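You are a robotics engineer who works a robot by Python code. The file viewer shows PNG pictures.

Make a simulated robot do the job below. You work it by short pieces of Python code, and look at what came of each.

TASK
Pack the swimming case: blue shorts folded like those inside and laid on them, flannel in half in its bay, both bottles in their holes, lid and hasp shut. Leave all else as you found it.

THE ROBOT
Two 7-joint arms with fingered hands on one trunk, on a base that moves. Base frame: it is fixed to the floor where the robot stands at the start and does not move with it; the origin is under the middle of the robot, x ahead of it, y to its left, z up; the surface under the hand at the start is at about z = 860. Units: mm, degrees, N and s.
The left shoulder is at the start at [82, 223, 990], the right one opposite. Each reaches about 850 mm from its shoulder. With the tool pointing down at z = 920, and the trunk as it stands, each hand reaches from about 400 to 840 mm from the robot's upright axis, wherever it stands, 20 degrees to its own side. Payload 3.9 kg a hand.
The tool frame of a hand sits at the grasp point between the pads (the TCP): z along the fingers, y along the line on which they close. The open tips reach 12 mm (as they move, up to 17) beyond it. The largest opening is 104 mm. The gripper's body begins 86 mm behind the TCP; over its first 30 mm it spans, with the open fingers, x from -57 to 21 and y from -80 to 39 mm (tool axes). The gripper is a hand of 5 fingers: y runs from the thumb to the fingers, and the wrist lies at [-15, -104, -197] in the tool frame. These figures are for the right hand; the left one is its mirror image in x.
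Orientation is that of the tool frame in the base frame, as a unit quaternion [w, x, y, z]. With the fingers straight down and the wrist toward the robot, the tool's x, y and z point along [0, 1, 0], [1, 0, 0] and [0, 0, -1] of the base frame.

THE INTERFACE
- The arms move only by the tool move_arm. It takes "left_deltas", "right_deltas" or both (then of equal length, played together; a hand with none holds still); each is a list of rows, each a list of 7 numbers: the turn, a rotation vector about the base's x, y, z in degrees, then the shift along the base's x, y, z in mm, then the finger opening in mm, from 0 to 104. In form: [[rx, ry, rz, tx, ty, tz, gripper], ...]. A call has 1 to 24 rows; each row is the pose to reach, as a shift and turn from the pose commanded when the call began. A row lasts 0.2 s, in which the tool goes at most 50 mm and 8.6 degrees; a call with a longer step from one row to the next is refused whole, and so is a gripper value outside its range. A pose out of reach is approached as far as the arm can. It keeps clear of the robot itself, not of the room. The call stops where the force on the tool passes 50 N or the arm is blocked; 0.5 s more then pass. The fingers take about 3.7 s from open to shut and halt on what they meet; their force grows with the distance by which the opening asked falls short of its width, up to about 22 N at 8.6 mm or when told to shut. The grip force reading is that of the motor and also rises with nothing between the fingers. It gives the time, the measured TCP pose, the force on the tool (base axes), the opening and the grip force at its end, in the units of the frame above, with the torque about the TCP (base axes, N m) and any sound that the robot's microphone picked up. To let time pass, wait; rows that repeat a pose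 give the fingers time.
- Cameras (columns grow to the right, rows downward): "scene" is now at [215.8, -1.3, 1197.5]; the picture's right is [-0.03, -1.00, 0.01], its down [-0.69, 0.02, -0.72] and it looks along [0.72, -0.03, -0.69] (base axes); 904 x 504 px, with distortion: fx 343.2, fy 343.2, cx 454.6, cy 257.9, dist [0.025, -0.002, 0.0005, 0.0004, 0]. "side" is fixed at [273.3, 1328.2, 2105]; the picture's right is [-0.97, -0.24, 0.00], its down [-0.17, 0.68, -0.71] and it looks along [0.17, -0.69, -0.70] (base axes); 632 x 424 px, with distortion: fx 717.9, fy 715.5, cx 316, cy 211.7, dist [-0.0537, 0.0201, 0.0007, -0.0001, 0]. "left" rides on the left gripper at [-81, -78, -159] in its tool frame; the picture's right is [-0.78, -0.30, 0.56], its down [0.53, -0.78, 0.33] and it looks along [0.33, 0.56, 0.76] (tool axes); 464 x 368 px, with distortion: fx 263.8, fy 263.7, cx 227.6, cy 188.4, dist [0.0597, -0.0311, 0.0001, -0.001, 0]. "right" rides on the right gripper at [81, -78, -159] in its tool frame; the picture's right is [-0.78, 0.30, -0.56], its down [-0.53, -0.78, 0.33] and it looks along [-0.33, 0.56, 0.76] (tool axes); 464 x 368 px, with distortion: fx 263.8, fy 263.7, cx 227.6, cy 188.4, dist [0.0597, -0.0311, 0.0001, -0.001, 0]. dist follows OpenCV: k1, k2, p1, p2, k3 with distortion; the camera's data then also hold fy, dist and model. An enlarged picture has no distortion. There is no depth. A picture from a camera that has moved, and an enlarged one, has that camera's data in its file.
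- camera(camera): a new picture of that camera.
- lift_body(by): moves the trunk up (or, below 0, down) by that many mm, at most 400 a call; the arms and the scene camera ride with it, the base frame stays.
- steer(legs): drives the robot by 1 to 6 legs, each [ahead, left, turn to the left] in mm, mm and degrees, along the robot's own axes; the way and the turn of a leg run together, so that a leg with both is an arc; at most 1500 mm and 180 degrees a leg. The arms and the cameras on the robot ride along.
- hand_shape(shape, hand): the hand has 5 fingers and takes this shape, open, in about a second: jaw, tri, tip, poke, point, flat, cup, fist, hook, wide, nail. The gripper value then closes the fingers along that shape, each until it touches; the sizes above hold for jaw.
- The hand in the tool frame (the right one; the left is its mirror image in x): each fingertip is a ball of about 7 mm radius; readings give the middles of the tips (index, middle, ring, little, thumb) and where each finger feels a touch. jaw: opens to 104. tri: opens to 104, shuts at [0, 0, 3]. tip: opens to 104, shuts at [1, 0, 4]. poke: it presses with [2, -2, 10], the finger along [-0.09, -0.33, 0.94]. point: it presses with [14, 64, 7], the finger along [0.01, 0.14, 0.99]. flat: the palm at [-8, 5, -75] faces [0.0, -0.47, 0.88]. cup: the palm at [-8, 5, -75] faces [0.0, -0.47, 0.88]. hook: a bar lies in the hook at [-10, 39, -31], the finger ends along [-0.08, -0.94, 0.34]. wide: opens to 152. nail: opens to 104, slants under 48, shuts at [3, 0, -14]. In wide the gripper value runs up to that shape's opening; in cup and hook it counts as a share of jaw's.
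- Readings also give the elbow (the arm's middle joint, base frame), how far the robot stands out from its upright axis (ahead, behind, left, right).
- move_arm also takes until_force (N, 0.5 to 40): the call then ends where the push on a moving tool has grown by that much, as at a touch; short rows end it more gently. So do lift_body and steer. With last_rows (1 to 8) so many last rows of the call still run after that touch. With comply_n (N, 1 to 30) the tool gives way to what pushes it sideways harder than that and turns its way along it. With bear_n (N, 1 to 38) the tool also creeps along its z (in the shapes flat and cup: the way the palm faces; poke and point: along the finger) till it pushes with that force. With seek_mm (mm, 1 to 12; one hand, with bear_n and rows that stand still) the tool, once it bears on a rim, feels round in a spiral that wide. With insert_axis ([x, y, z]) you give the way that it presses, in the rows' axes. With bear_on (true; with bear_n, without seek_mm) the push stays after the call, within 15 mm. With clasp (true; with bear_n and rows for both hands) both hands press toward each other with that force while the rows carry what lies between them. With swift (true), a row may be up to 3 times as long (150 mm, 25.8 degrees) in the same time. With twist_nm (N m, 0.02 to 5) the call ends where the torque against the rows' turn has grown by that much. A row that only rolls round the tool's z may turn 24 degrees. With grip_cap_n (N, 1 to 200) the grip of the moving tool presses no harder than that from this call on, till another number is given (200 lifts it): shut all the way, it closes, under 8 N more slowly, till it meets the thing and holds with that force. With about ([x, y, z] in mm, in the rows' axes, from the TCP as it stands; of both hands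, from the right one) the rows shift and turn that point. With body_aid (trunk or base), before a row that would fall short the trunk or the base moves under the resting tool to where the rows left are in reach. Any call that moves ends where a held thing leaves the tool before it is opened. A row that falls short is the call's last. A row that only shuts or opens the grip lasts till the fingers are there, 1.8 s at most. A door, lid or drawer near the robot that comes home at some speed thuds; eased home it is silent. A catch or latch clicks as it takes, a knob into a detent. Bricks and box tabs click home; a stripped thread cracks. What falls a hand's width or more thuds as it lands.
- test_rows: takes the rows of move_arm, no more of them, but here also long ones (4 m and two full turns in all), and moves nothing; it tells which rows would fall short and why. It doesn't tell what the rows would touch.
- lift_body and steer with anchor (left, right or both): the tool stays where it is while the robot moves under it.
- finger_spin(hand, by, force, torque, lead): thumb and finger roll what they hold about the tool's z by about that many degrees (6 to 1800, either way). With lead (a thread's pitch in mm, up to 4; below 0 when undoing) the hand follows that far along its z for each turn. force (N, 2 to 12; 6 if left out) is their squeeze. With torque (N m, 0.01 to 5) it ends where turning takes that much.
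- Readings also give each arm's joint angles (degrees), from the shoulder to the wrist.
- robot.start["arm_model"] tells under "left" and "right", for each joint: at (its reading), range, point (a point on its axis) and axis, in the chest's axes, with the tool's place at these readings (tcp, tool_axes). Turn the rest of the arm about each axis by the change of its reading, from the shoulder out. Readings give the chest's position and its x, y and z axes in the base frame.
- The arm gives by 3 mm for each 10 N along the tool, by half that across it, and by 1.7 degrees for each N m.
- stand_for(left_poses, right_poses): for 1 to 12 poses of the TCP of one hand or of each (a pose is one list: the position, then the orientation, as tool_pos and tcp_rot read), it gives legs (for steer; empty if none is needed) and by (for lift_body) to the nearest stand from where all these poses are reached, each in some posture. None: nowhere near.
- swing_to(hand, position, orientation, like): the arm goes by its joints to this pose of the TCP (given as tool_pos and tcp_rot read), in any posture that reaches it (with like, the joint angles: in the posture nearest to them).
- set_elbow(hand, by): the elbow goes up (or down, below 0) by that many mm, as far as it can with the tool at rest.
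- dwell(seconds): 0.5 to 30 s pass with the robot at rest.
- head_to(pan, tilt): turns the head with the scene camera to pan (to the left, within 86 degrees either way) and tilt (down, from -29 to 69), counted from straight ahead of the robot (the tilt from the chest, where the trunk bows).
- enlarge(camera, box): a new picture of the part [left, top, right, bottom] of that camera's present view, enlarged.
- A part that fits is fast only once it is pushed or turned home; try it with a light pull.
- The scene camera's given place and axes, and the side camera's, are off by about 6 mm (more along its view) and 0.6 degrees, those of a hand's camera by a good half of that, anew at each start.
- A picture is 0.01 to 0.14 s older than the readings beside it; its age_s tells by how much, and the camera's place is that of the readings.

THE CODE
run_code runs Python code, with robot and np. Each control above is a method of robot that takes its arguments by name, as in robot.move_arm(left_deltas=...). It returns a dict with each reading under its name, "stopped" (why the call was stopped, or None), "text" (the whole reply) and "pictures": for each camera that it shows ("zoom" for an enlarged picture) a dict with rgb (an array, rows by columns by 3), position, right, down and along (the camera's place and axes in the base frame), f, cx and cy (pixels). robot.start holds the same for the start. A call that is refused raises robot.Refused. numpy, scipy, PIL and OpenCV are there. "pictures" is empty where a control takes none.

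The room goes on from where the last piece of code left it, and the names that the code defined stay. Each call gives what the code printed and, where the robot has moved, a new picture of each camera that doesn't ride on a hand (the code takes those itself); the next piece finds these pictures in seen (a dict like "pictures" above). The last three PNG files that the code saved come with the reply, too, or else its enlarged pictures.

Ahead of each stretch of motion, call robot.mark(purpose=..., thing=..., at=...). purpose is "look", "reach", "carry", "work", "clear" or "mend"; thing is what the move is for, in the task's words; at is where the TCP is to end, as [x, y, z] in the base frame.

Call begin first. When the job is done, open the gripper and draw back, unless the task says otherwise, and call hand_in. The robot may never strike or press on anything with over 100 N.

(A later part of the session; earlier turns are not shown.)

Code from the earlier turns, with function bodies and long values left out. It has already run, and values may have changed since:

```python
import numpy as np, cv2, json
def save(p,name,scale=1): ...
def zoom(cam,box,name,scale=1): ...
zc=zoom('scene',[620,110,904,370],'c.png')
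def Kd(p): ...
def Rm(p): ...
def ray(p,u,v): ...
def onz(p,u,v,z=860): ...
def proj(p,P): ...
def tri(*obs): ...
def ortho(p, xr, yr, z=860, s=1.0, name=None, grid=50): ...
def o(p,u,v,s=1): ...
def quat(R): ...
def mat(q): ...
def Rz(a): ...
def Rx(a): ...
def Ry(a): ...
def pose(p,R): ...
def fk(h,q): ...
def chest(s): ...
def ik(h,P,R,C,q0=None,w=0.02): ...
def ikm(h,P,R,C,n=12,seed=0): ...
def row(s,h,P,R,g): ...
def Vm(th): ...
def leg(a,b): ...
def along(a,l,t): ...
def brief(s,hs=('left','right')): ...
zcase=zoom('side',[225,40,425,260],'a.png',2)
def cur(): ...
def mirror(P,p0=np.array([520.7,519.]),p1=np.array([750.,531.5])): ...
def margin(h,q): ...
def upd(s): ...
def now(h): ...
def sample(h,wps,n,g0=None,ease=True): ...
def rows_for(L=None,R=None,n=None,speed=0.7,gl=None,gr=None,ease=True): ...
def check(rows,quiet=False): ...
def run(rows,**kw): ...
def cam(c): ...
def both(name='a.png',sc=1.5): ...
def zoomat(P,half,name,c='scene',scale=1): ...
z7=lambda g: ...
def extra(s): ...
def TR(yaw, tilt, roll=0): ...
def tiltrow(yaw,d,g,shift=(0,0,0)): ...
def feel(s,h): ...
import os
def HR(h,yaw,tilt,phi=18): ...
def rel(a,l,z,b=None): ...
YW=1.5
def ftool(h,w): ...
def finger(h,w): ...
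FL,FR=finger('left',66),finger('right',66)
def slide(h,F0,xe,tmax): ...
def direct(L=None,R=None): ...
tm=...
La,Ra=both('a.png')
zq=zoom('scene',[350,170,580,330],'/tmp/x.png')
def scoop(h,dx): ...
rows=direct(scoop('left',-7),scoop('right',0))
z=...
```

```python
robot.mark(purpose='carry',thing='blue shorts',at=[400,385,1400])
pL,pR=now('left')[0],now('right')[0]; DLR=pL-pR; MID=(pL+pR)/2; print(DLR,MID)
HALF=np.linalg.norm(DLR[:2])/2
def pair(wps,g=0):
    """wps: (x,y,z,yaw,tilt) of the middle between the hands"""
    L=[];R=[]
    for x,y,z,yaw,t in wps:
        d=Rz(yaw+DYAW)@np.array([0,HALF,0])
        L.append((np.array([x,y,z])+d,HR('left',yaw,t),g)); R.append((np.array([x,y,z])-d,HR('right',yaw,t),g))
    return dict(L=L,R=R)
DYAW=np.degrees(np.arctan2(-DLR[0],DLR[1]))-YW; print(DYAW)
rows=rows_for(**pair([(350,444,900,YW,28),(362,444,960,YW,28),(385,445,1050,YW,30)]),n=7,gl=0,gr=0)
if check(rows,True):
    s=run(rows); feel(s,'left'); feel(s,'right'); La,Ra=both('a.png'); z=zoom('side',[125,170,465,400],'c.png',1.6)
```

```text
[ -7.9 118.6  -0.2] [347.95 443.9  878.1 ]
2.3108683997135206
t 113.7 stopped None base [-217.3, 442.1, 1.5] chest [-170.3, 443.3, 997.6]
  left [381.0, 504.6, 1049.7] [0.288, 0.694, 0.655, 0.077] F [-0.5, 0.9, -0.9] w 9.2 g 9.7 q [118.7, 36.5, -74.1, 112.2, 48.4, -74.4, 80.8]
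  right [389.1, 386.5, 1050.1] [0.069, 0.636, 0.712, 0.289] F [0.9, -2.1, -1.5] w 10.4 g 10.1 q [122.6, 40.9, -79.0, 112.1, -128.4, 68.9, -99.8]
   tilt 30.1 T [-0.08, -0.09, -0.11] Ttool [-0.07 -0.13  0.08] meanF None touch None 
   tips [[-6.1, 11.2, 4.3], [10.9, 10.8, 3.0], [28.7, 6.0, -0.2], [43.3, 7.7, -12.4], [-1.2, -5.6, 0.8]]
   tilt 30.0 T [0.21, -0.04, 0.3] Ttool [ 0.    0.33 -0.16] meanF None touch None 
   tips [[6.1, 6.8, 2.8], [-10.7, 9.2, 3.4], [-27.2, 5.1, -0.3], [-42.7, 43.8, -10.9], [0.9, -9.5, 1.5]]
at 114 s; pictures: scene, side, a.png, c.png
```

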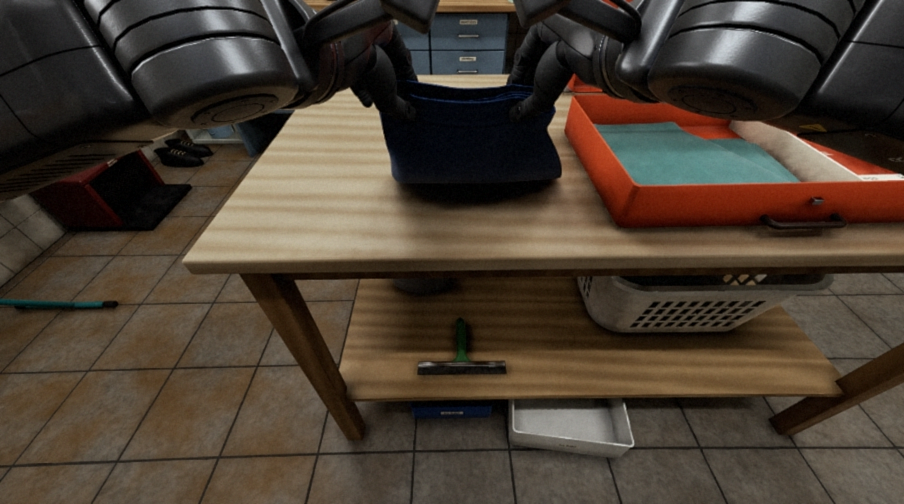

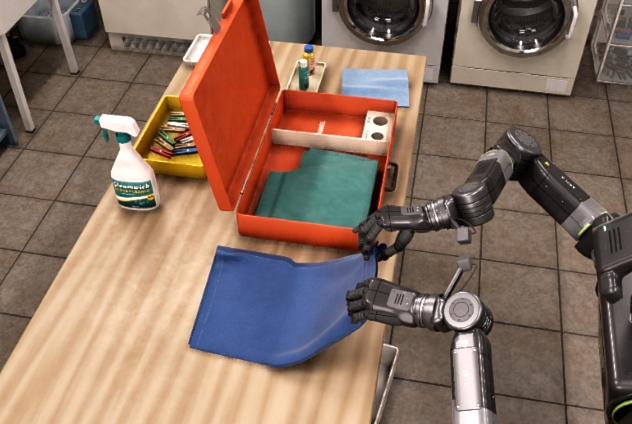

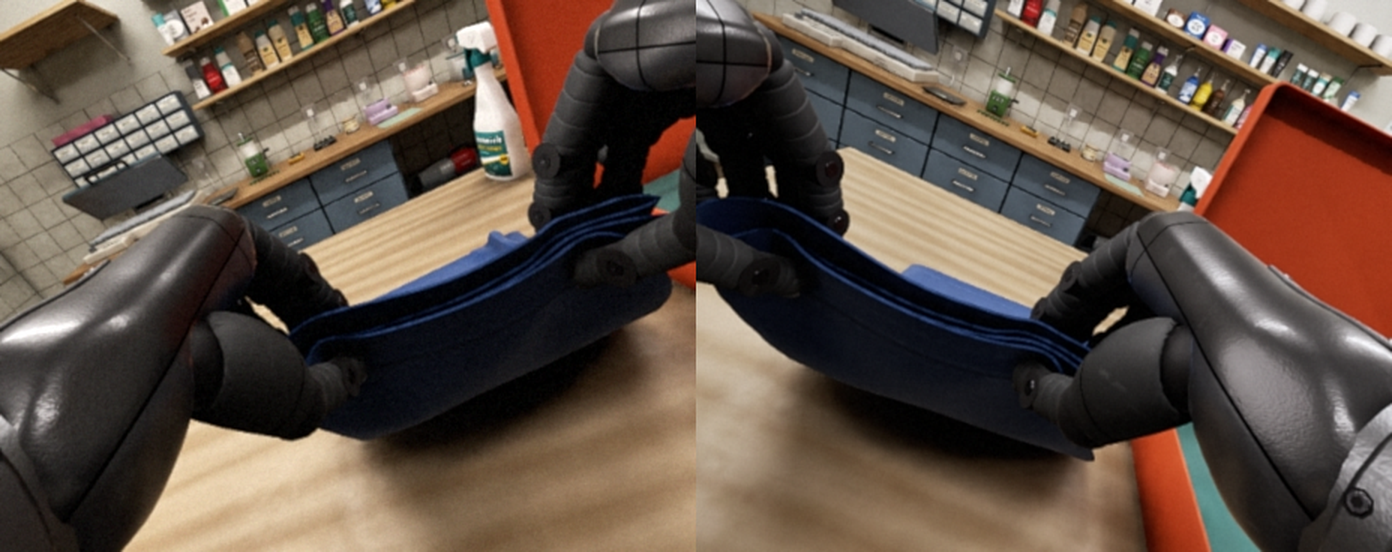

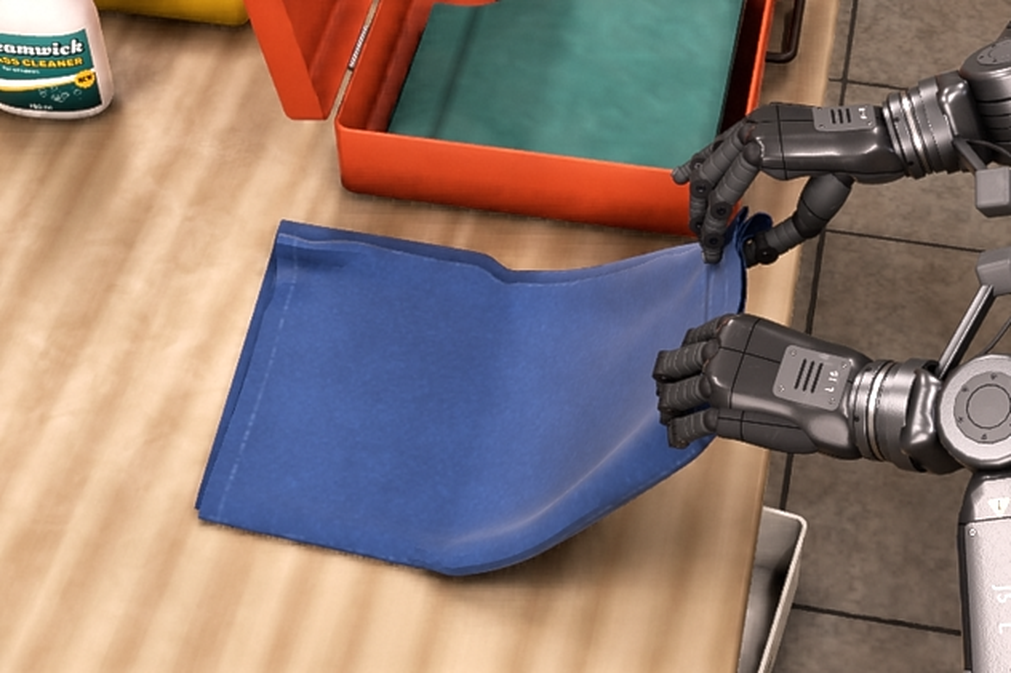

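```python
rows=rows_for(**pair([(410,445,1170,YW,38),(428,446,1290,YW,47),(432,446,1395,YW,54)]),n=14,gl=0,gr=0)
if check(rows,True):
    s=run(rows); La,Ra=both('a.png'); z=zoom('side',[200,60,530,340],'c.png',1.6)
print('divider far top',tri(o(zc,126,103),o(zcase,430,341,2)))
print('divider near top side', onz(*o(zcase,873,390,2),z=922).round(1),'far',onz(*o(zcase,430,341,2),z=922).round(1))
for n_,(u,v) in dict(NL=(820,733),FL=(296,662),FR=(468,193),NR=(908,235)).items(): print(n_,onz(*o(zcase,u,v,2),z=933).round(1))
```

```text
t 117.1 stopped None base [-217.3, 442.1, 1.5] chest [-170.7, 443.1, 997.9]
  left [428.1, 504.5, 1394.9] [0.412, 0.667, 0.58, 0.222] F [-0.6, 0.9, -1.4] w 8.9 g 9.6 q [143.6, 15.9, -64.6, 60.0, 54.6, -61.3, 46.7]
  right [436.0, 386.1, 1394.4] [0.214, 0.563, 0.68, 0.418] F [1.2, -3.1, -2.6] w 10.4 g 10.2 q [145.9, 19.8, -70.8, 60.7, -119.8, 57.5, -133.5]
divider far top (array([ 749.1, -130.2,  910.4]), [4.3, 4.3])
divider near top side [ 436.2 -142.   922. ] far [ 747.1 -122.5  922. ]
NL [411.5 199.5 933. ]
FL [733.8 215.8 933. ]
FR [ 764.9 -286.2  933. ]
NR [ 439.7 -311.   933. ]
at 120 s; pictures: scene, side, a.png, c.png
```

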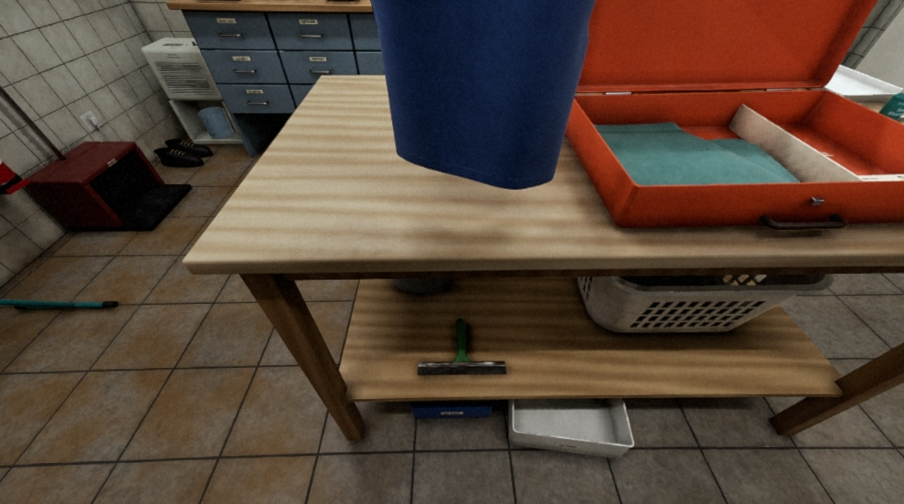

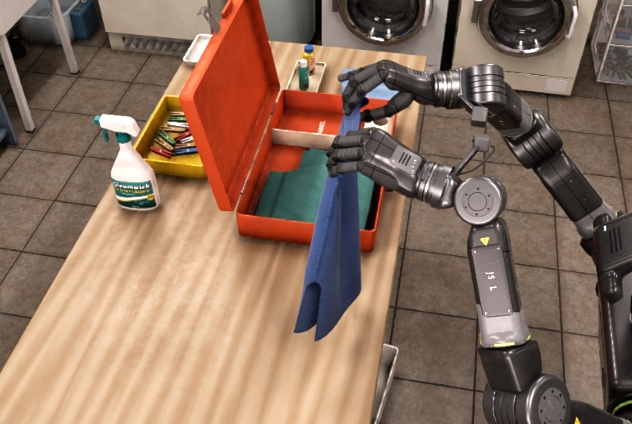

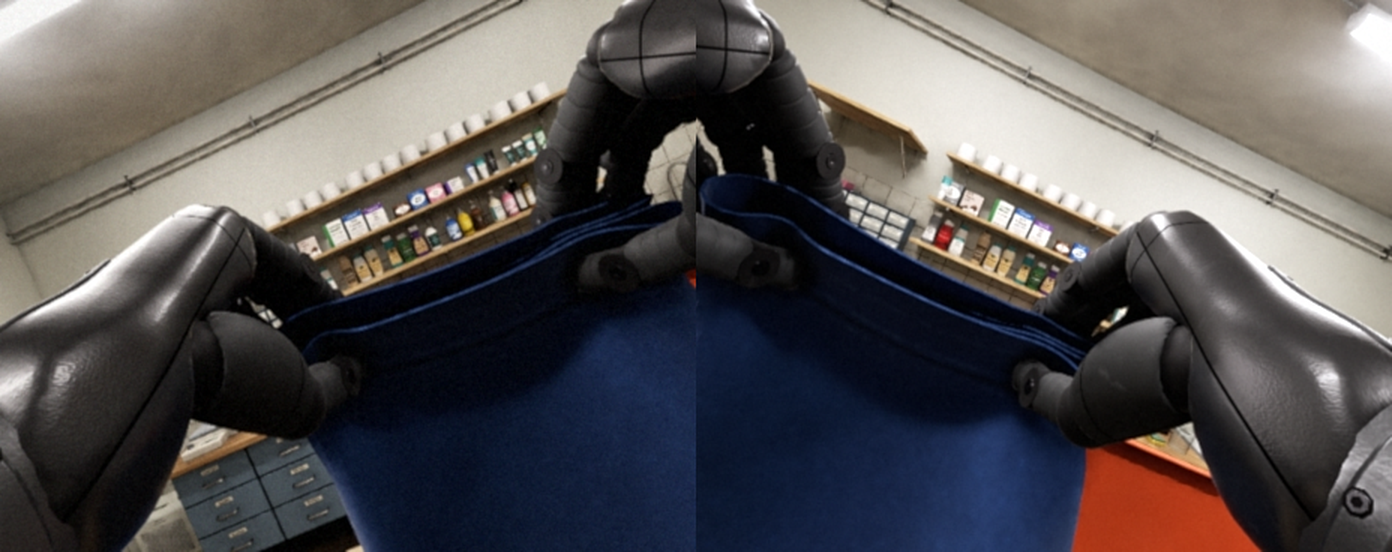

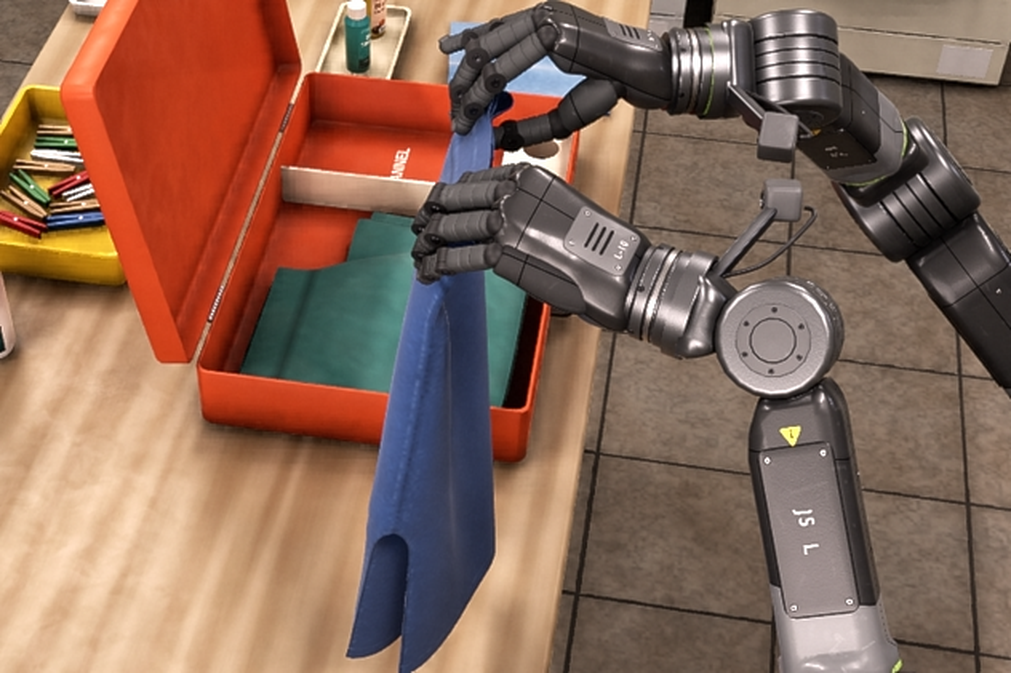

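```python
zh=zoom('side',[260,200,420,350],'a.png',2); zk=zoom('scene',[340,0,660,200],'b.png',1.3)
Sh=cam('scene'); Dh=cam('side')
print('near leg inner corner',tri(o(Sh,397,153),o(Dh,316,340)))
print('bulge',tri(o(Sh,517,189),o(Dh,361,290)))
for z in (935,945,955): print(z,onz(Dh,294,333,z).round(),onz(Dh,316,340,z).round(),onz(Sh,397,153,z).round(),onz(Sh,517,189,z).round(),onz(Sh,553,179,z).round())
```

```text
near leg inner corner (array([463.9, 538.9, 951.3]), [4.7, 4.7])
bulge (array([408.5, 370.1, 925.6]), [0.6, 0.6])
935 [516. 517. 935.] [469. 523. 935.] [487. 547. 935.] [394. 373. 935.] [419. 321. 935.]
945 [514. 523. 945.] [467. 529. 945.] [469. 544. 945.] [378. 376. 945.] [403. 326. 945.]
955 [511. 530. 955.] [466. 536. 955.] [450. 540. 955.] [363. 379. 955.] [387. 331. 955.]
at 123 s; pictures: a.png, b.png
```

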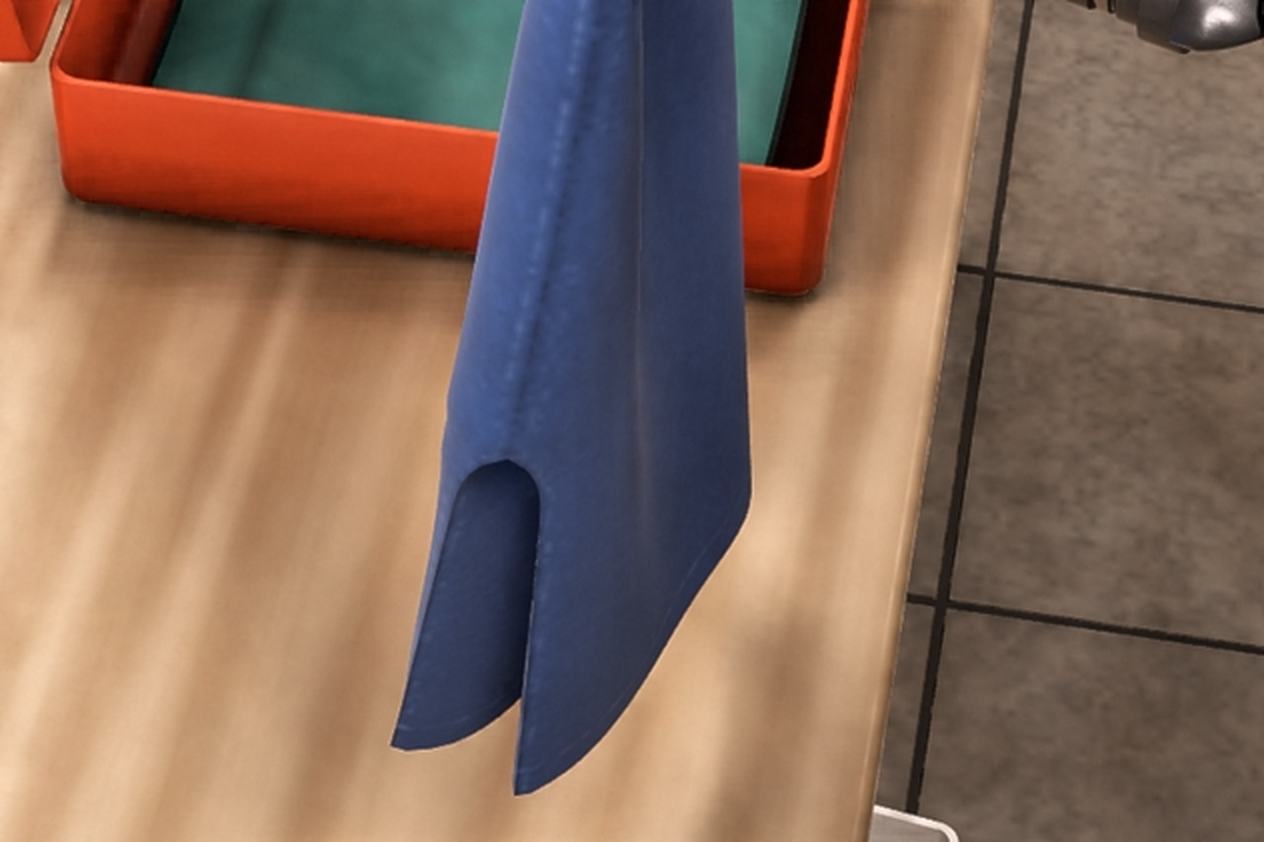

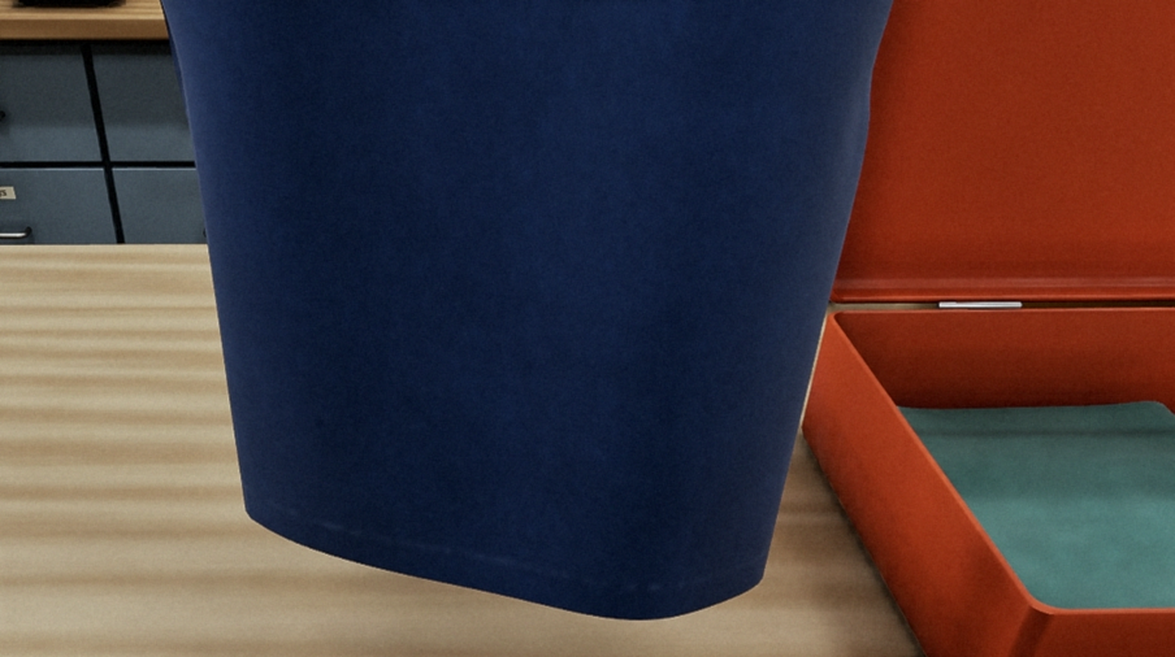

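```python
robot.mark(purpose='carry',thing='blue shorts',at=[600,35,1430])
rows=rows_for(**pair([(362,444,1430,YW,56)]),n=5,gl=0,gr=0)
if check(rows,True):
    s=run(rows)
    s=upd(robot.steer(legs=[leg(s['robot x, y, heading'],[22,66,1.5])])); brief(s)
    zh=zoom('side',[200,30,440,270],'a.png',2); zk=zoom('scene',[250,60,660,350],'b.png',1.3)
```

```text
t 124.5 stopped None base [-217.3, 442.1, 1.5] chest [-171.5, 443.2, 998.5]
  left [358.2, 503.5, 1429.2] [0.423, 0.66, 0.573, 0.237] F [-0.7, 1.0, -1.7] w 8.9 g 10.4 q [148.9, 18.6, -63.3, 67.7, 55.1, -68.3, 50.6]
  right [366.5, 384.6, 1430.3] [0.225, 0.558, 0.675, 0.427] F [1.1, -3.2, -2.4] w 9.2 g 9.8 q [151.7, 22.3, -69.2, 67.5, -118.9, 64.4, -130.2]
t 128.1 stopped None base [21.0, 64.9, 1.3] chest [67.7, 65.0, 998.5]
  left [597.9, 124.5, 1428.8] [0.422, 0.661, 0.573, 0.237] F [-0.9, 1.0, -1.7] w 8.9 g 9.9 q [148.9, 18.5, -63.3, 67.7, 55.2, -68.3, 50.5]
  right [605.6, 5.6, 1429.2] [0.224, 0.558, 0.675, 0.427] F [0.9, -2.7, -2.4] w 9.2 g 10.1 q [151.6, 22.4, -69.2, 67.7, -118.9, 64.4, -130.1]
at 130 s; pictures: scene, side, a.png, b.png
```

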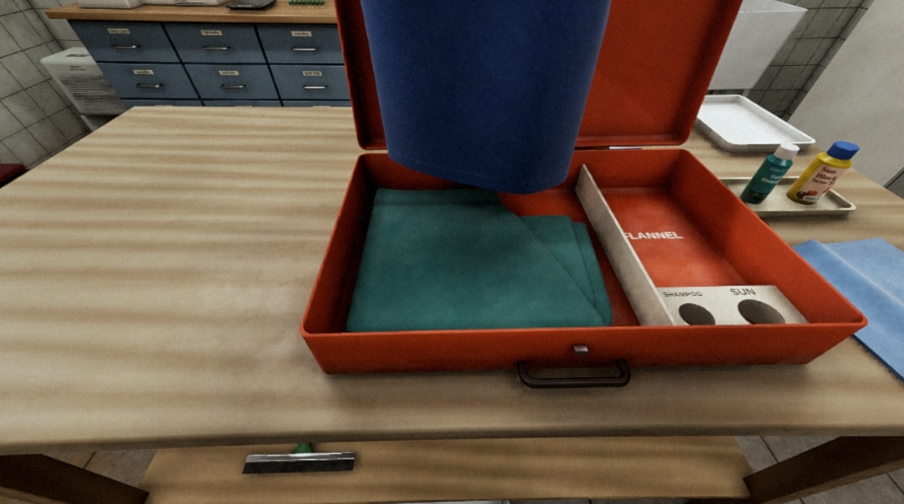

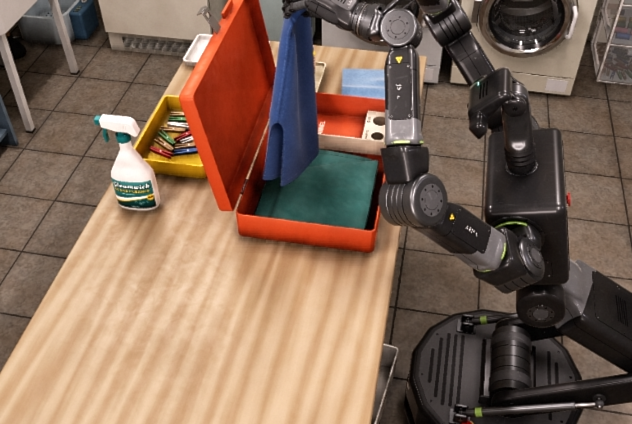

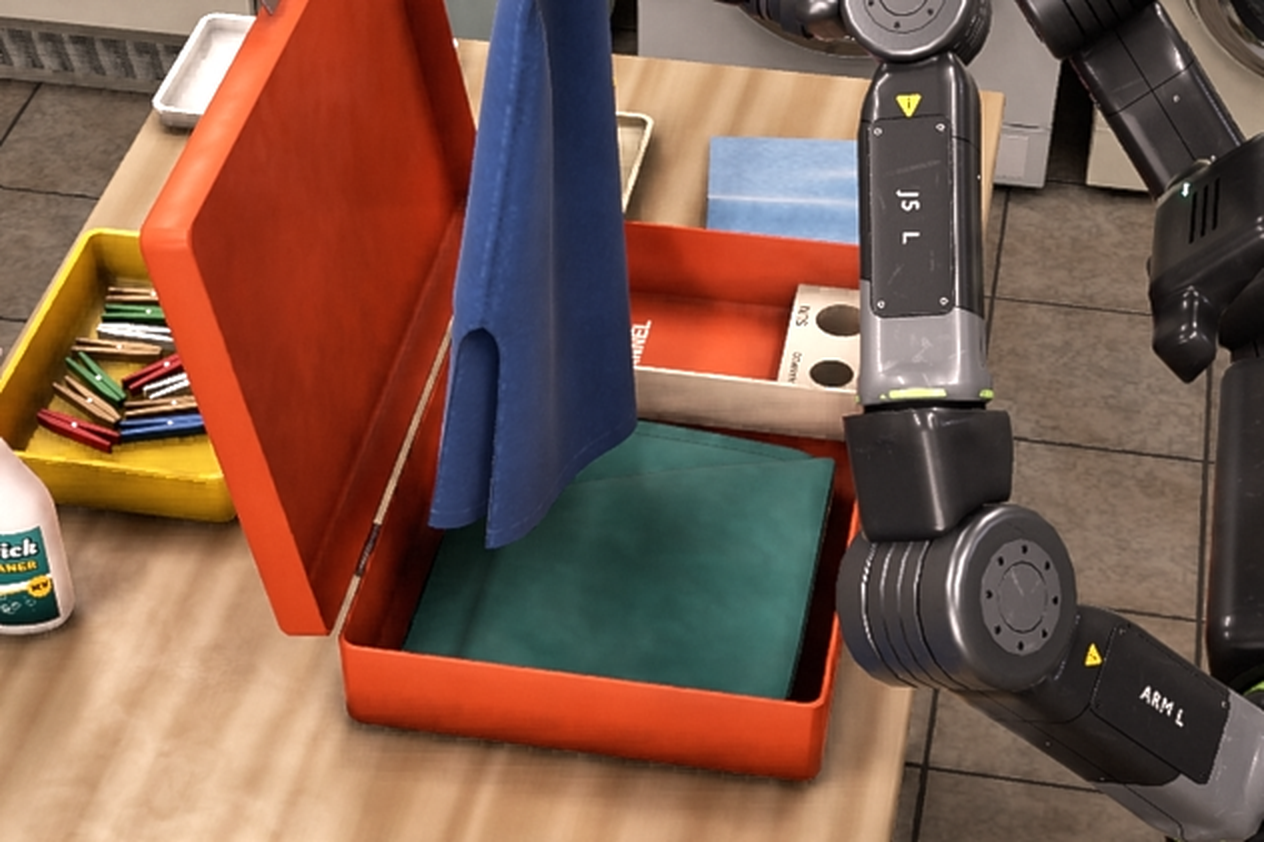

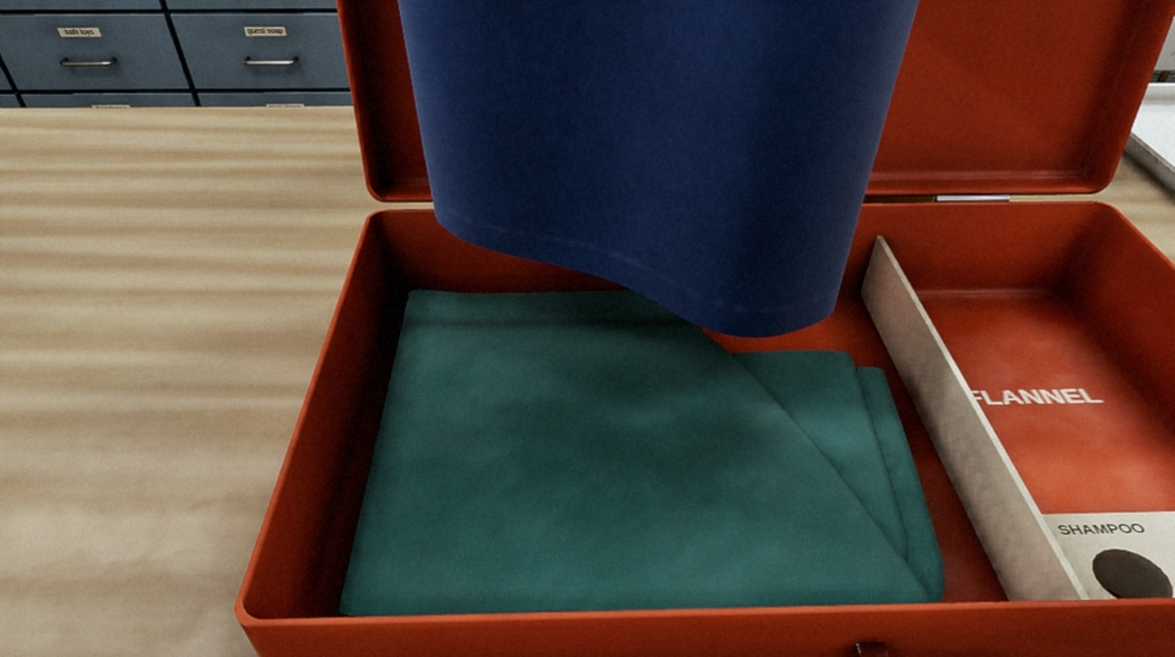

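```python
print('near inner',tri(o(zk,437,221,1.3),o(zh,487,547,2)))
print('bulge',tri(o(zk,752,336,1.3),o(zh,634,430,2)))
for z in (945,955,965): print(z,'outer',onz(*o(zk,833,313,1.3),z=z).round(),'far leg inner',onz(*o(zh,429,525,2),z=z+25).round())
print('NL',tri(o(zk,238,614,1.3),o(zh,826,706,2)),'FL',tri(o(zk,369,213,1.3),o(zh,341,640,2)))
print('NL z933',onz(*o(zk,238,614,1.3),z=933).round(1),'FL',onz(*o(zk,369,213,1.3),z=933).round(1),'FR',onz(*o(zk,1108,204,1.3),z=933).round(1))
print('divider far',tri(o(zk,880,237,1.3),o(zcase,430,341,2)),tri(o(zk,880,237,1.3),o(zc,126,103)))
print('divider floor',onz(*o(zk,862,290,1.3),z=863).round(1),onz(*o(zk,1005,598,1.3),z=863).round(1))
print('green: waist L',onz(*o(zk,409,290,1.3),z=888).round(1),'hem corner',onz(*o(zk,882,368,1.3),z=872).round(1))
```

```text
near inner (array([644.5, 159.6, 979.4]), [7.1, 7.1])
bulge (array([586. , -16.1, 947.4]), [8.7, 8.7])
945 outer [599. -57. 945.] far leg inner [697. 129. 970.]
955 outer [584. -52. 955.] far leg inner [693. 140. 980.]
965 outer [570. -47. 965.] far leg inner [690. 150. 990.]
NL (array([406. , 206. , 939.7]), [2.4, 2.4]) FL (array([728.3, 225.4, 937.8]), [5.9, 5.9])
NL z933 [407.6 209.8 933. ] FL [726.5 228.8 933. ] FR [ 750.6 -279.3  933. ]
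divider far (array([ 749.9, -131.3,  909.8]), [4.0, 4.0]) (array([ 742.5, -126.6,  910.1]), [0.2, 0.2])
divider floor [ 747.5 -126.6  863. ] [ 470.9 -136.2  863. ]
green: waist L [702.  204.2 888. ] hem corner [ 642.9 -113.9  872. ]
at 130 s; pictures: none, as the robot has not moved
```

```python
rows=rows_for(**pair([(630,88,1408,8,56),(655,94,1378,10,56),(680,96,1360,10,56)]),n=9,gl=0,gr=0)
if check(rows,True):
    s=run(rows)
    zh=zoom('side',[200,60,440,270],'a.png',2); zk=zoom('scene',[290,90,660,350],'b.png',1.3)
```

```text
t 137.8 stopped None base [21.0, 64.8, 1.3] chest [67.8, 65.5, 998.9]
  left [667.2, 154.8, 1359.5] [0.402, 0.616, 0.623, 0.266] F [-0.9, 0.8, -1.9] w 8.9 g 9.8 q [141.3, 21.7, -69.4, 73.7, 44.0, -67.2, 59.5]
  right [692.2, 38.6, 1359.6] [0.193, 0.504, 0.715, 0.444] F [0.9, -3.2, -2.4] w 9.2 g 10.2 q [139.1, 21.4, -69.3, 64.9, -118.5, 48.3, -135.2]
at 139 s; pictures: scene, side, a.png, b.png
```

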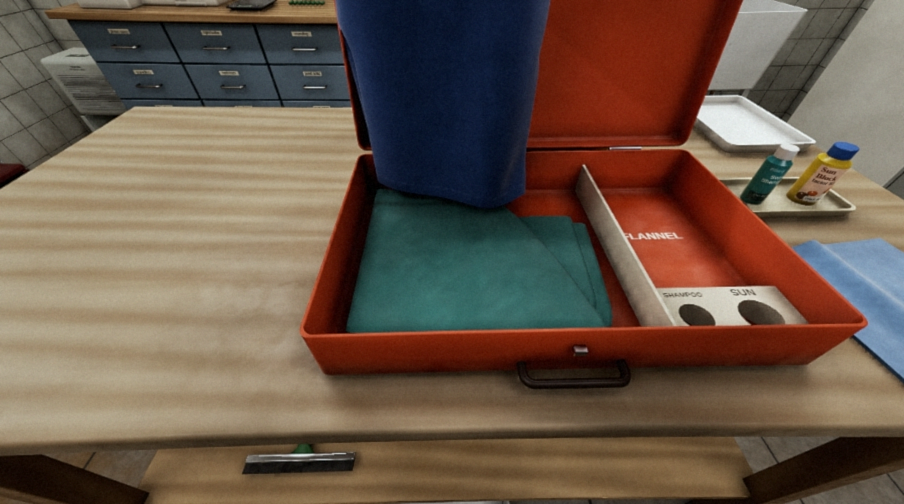

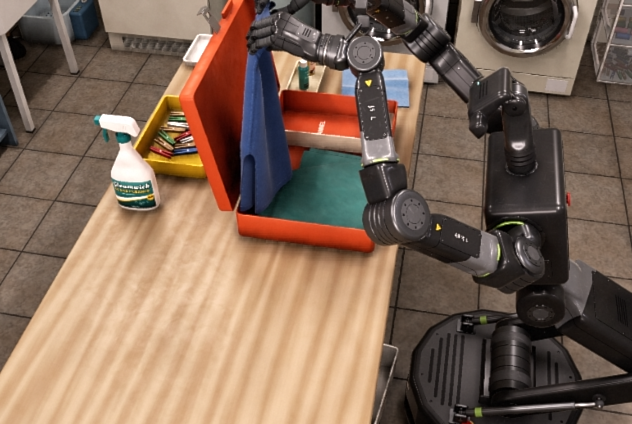

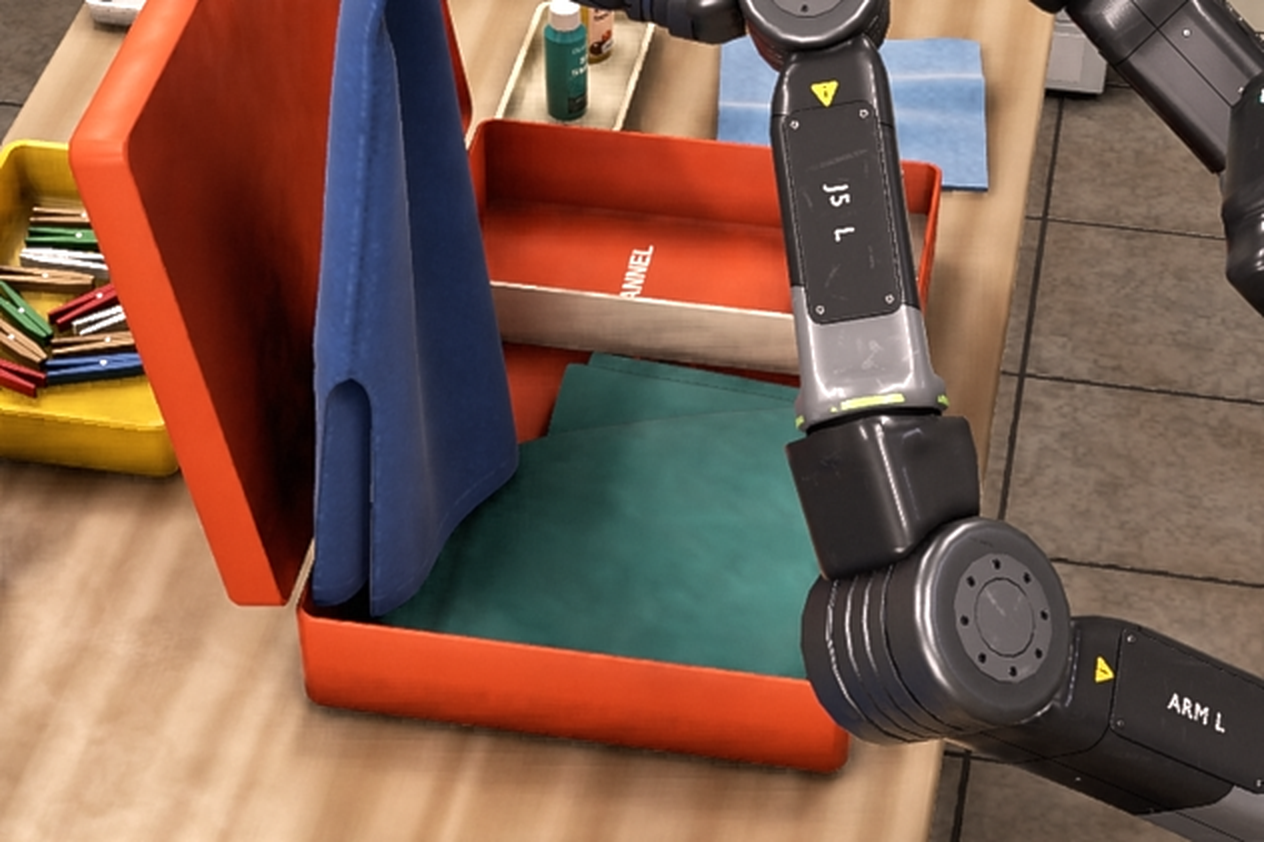

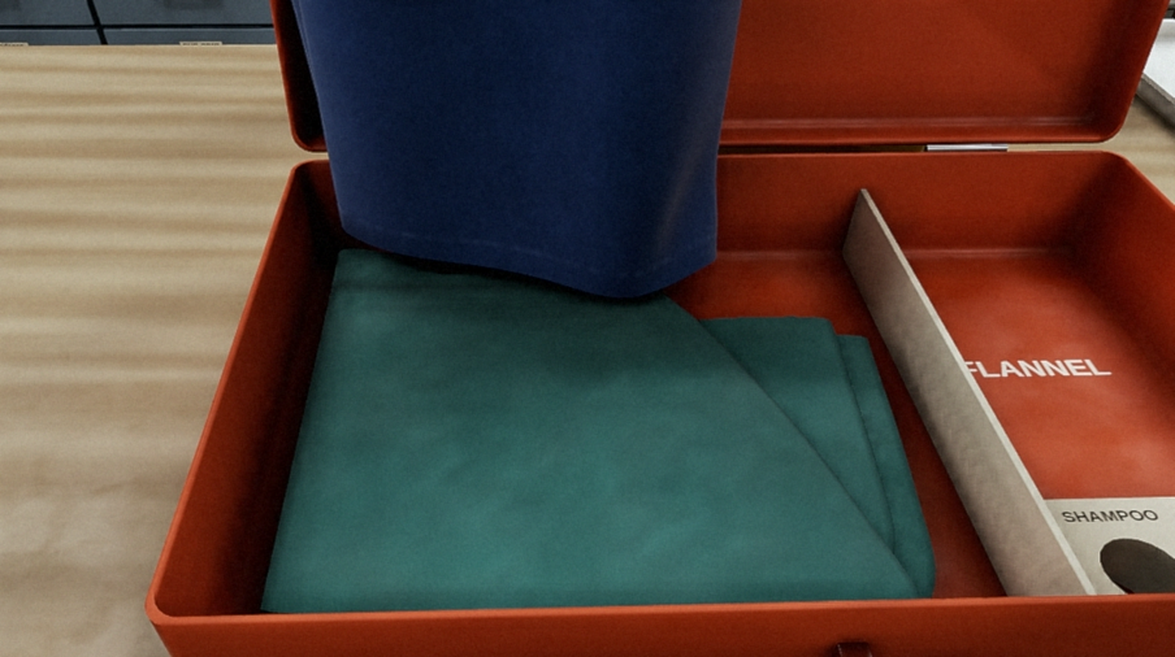

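```python
robot.mark(purpose='work',thing='blue shorts',at=[690,40,945])
rows=rows_for(**pair([(645,88,1346,9,55),(595,83,1318,7,52),(540,80,1272,5,47)]),n=9,gl=0,gr=0)
if check(rows,True):
    s=run(rows)
    zh=zoom('side',[200,60,440,270],'a.png',2); zk=zoom('scene',[290,90,660,350],'b.png',1.3)
```

```text
t 141.5 stopped None base [21.0, 64.9, 1.3] chest [67.1, 65.4, 998.5]
  left [532.0, 139.2, 1272.7] [0.376, 0.658, 0.624, 0.192] F [-0.9, 1.0, -1.3] w 2.2 g 9.8 q [140.5, 32.6, -63.2, 106.7, 55.0, -86.7, 73.5]
  right [546.9, 20.6, 1272.2] [0.16, 0.567, 0.708, 0.39] F [1.2, -2.9, -1.9] w 3.3 g 9.9 q [142.3, 36.2, -68.4, 104.7, -119.6, 74.2, -108.9]
at 142 s; pictures: scene, side, a.png, b.png
```

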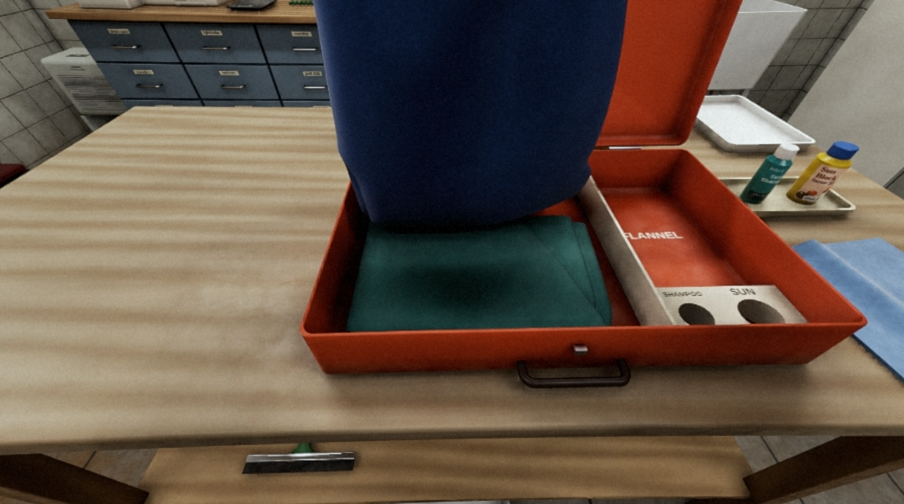

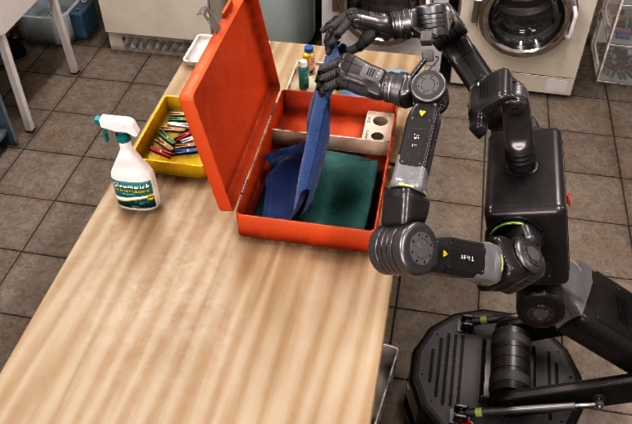

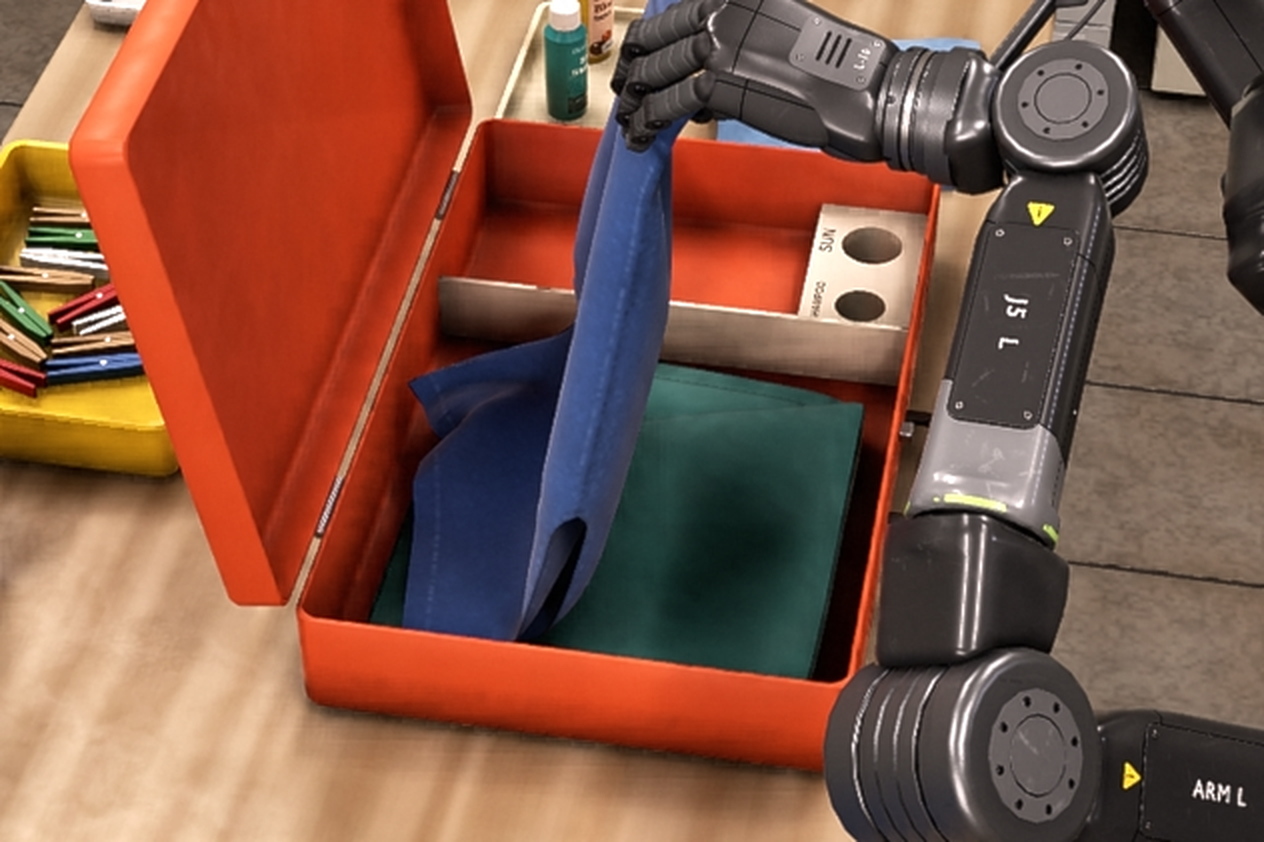

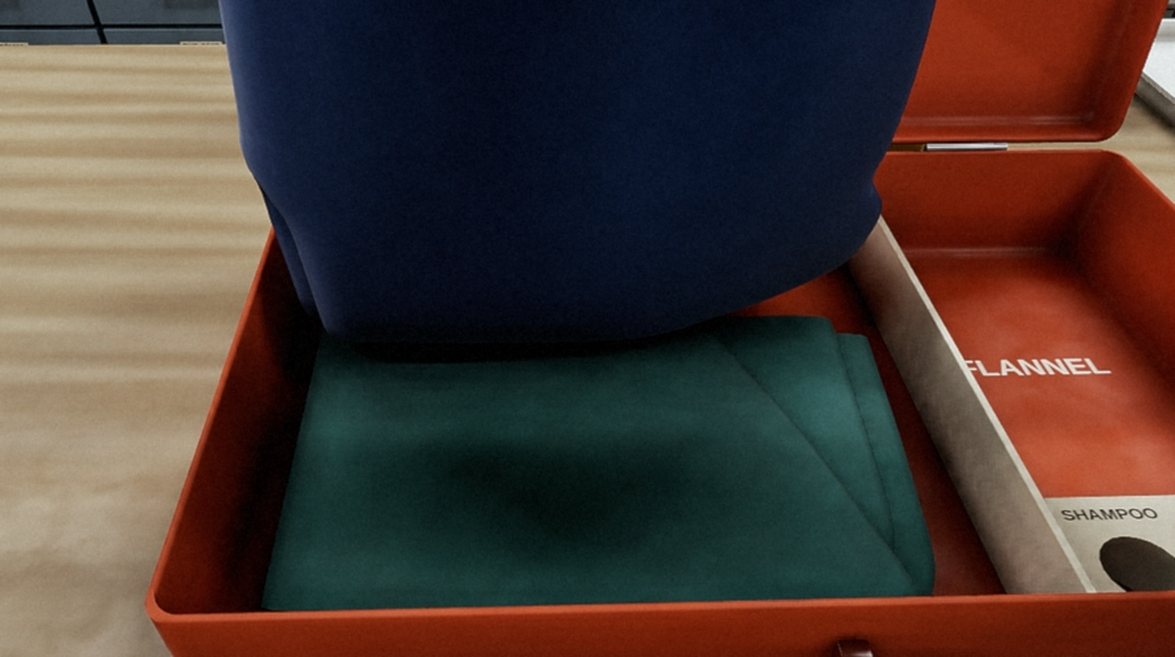

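```python
feel(s,'left'); feel(s,'right')
La,Ra=both('a.png')
zz=zoom('side',[240,120,380,235],'b.png',2)
ortho(zz,(400,780),(-180,260),890,2.2,'c.png'); None
```

```text
tilt 47.2 T [-0.04, -0.13, -0.13] Ttool [-0.1  -0.13  0.09] meanF None touch None 
   tips [[-7.4, 11.4, 5.5], [10.2, 9.5, 4.1], [27.8, 4.0, 0.2], [41.9, 5.2, -12.7], [-0.7, -6.0, 1.5]]
   tilt 47.2 T [0.14, -0.04, 0.46] Ttool [ 0.02  0.43 -0.22] meanF None touch None 
   tips [[7.5, 7.1, 4.6], [-11.2, 5.9, 3.3], [-27.1, 1.2, -0.8], [-42.0, 36.0, -12.6], [1.7, -9.4, 2.0]]
at 142 s; pictures: a.png, b.png, c.png
```

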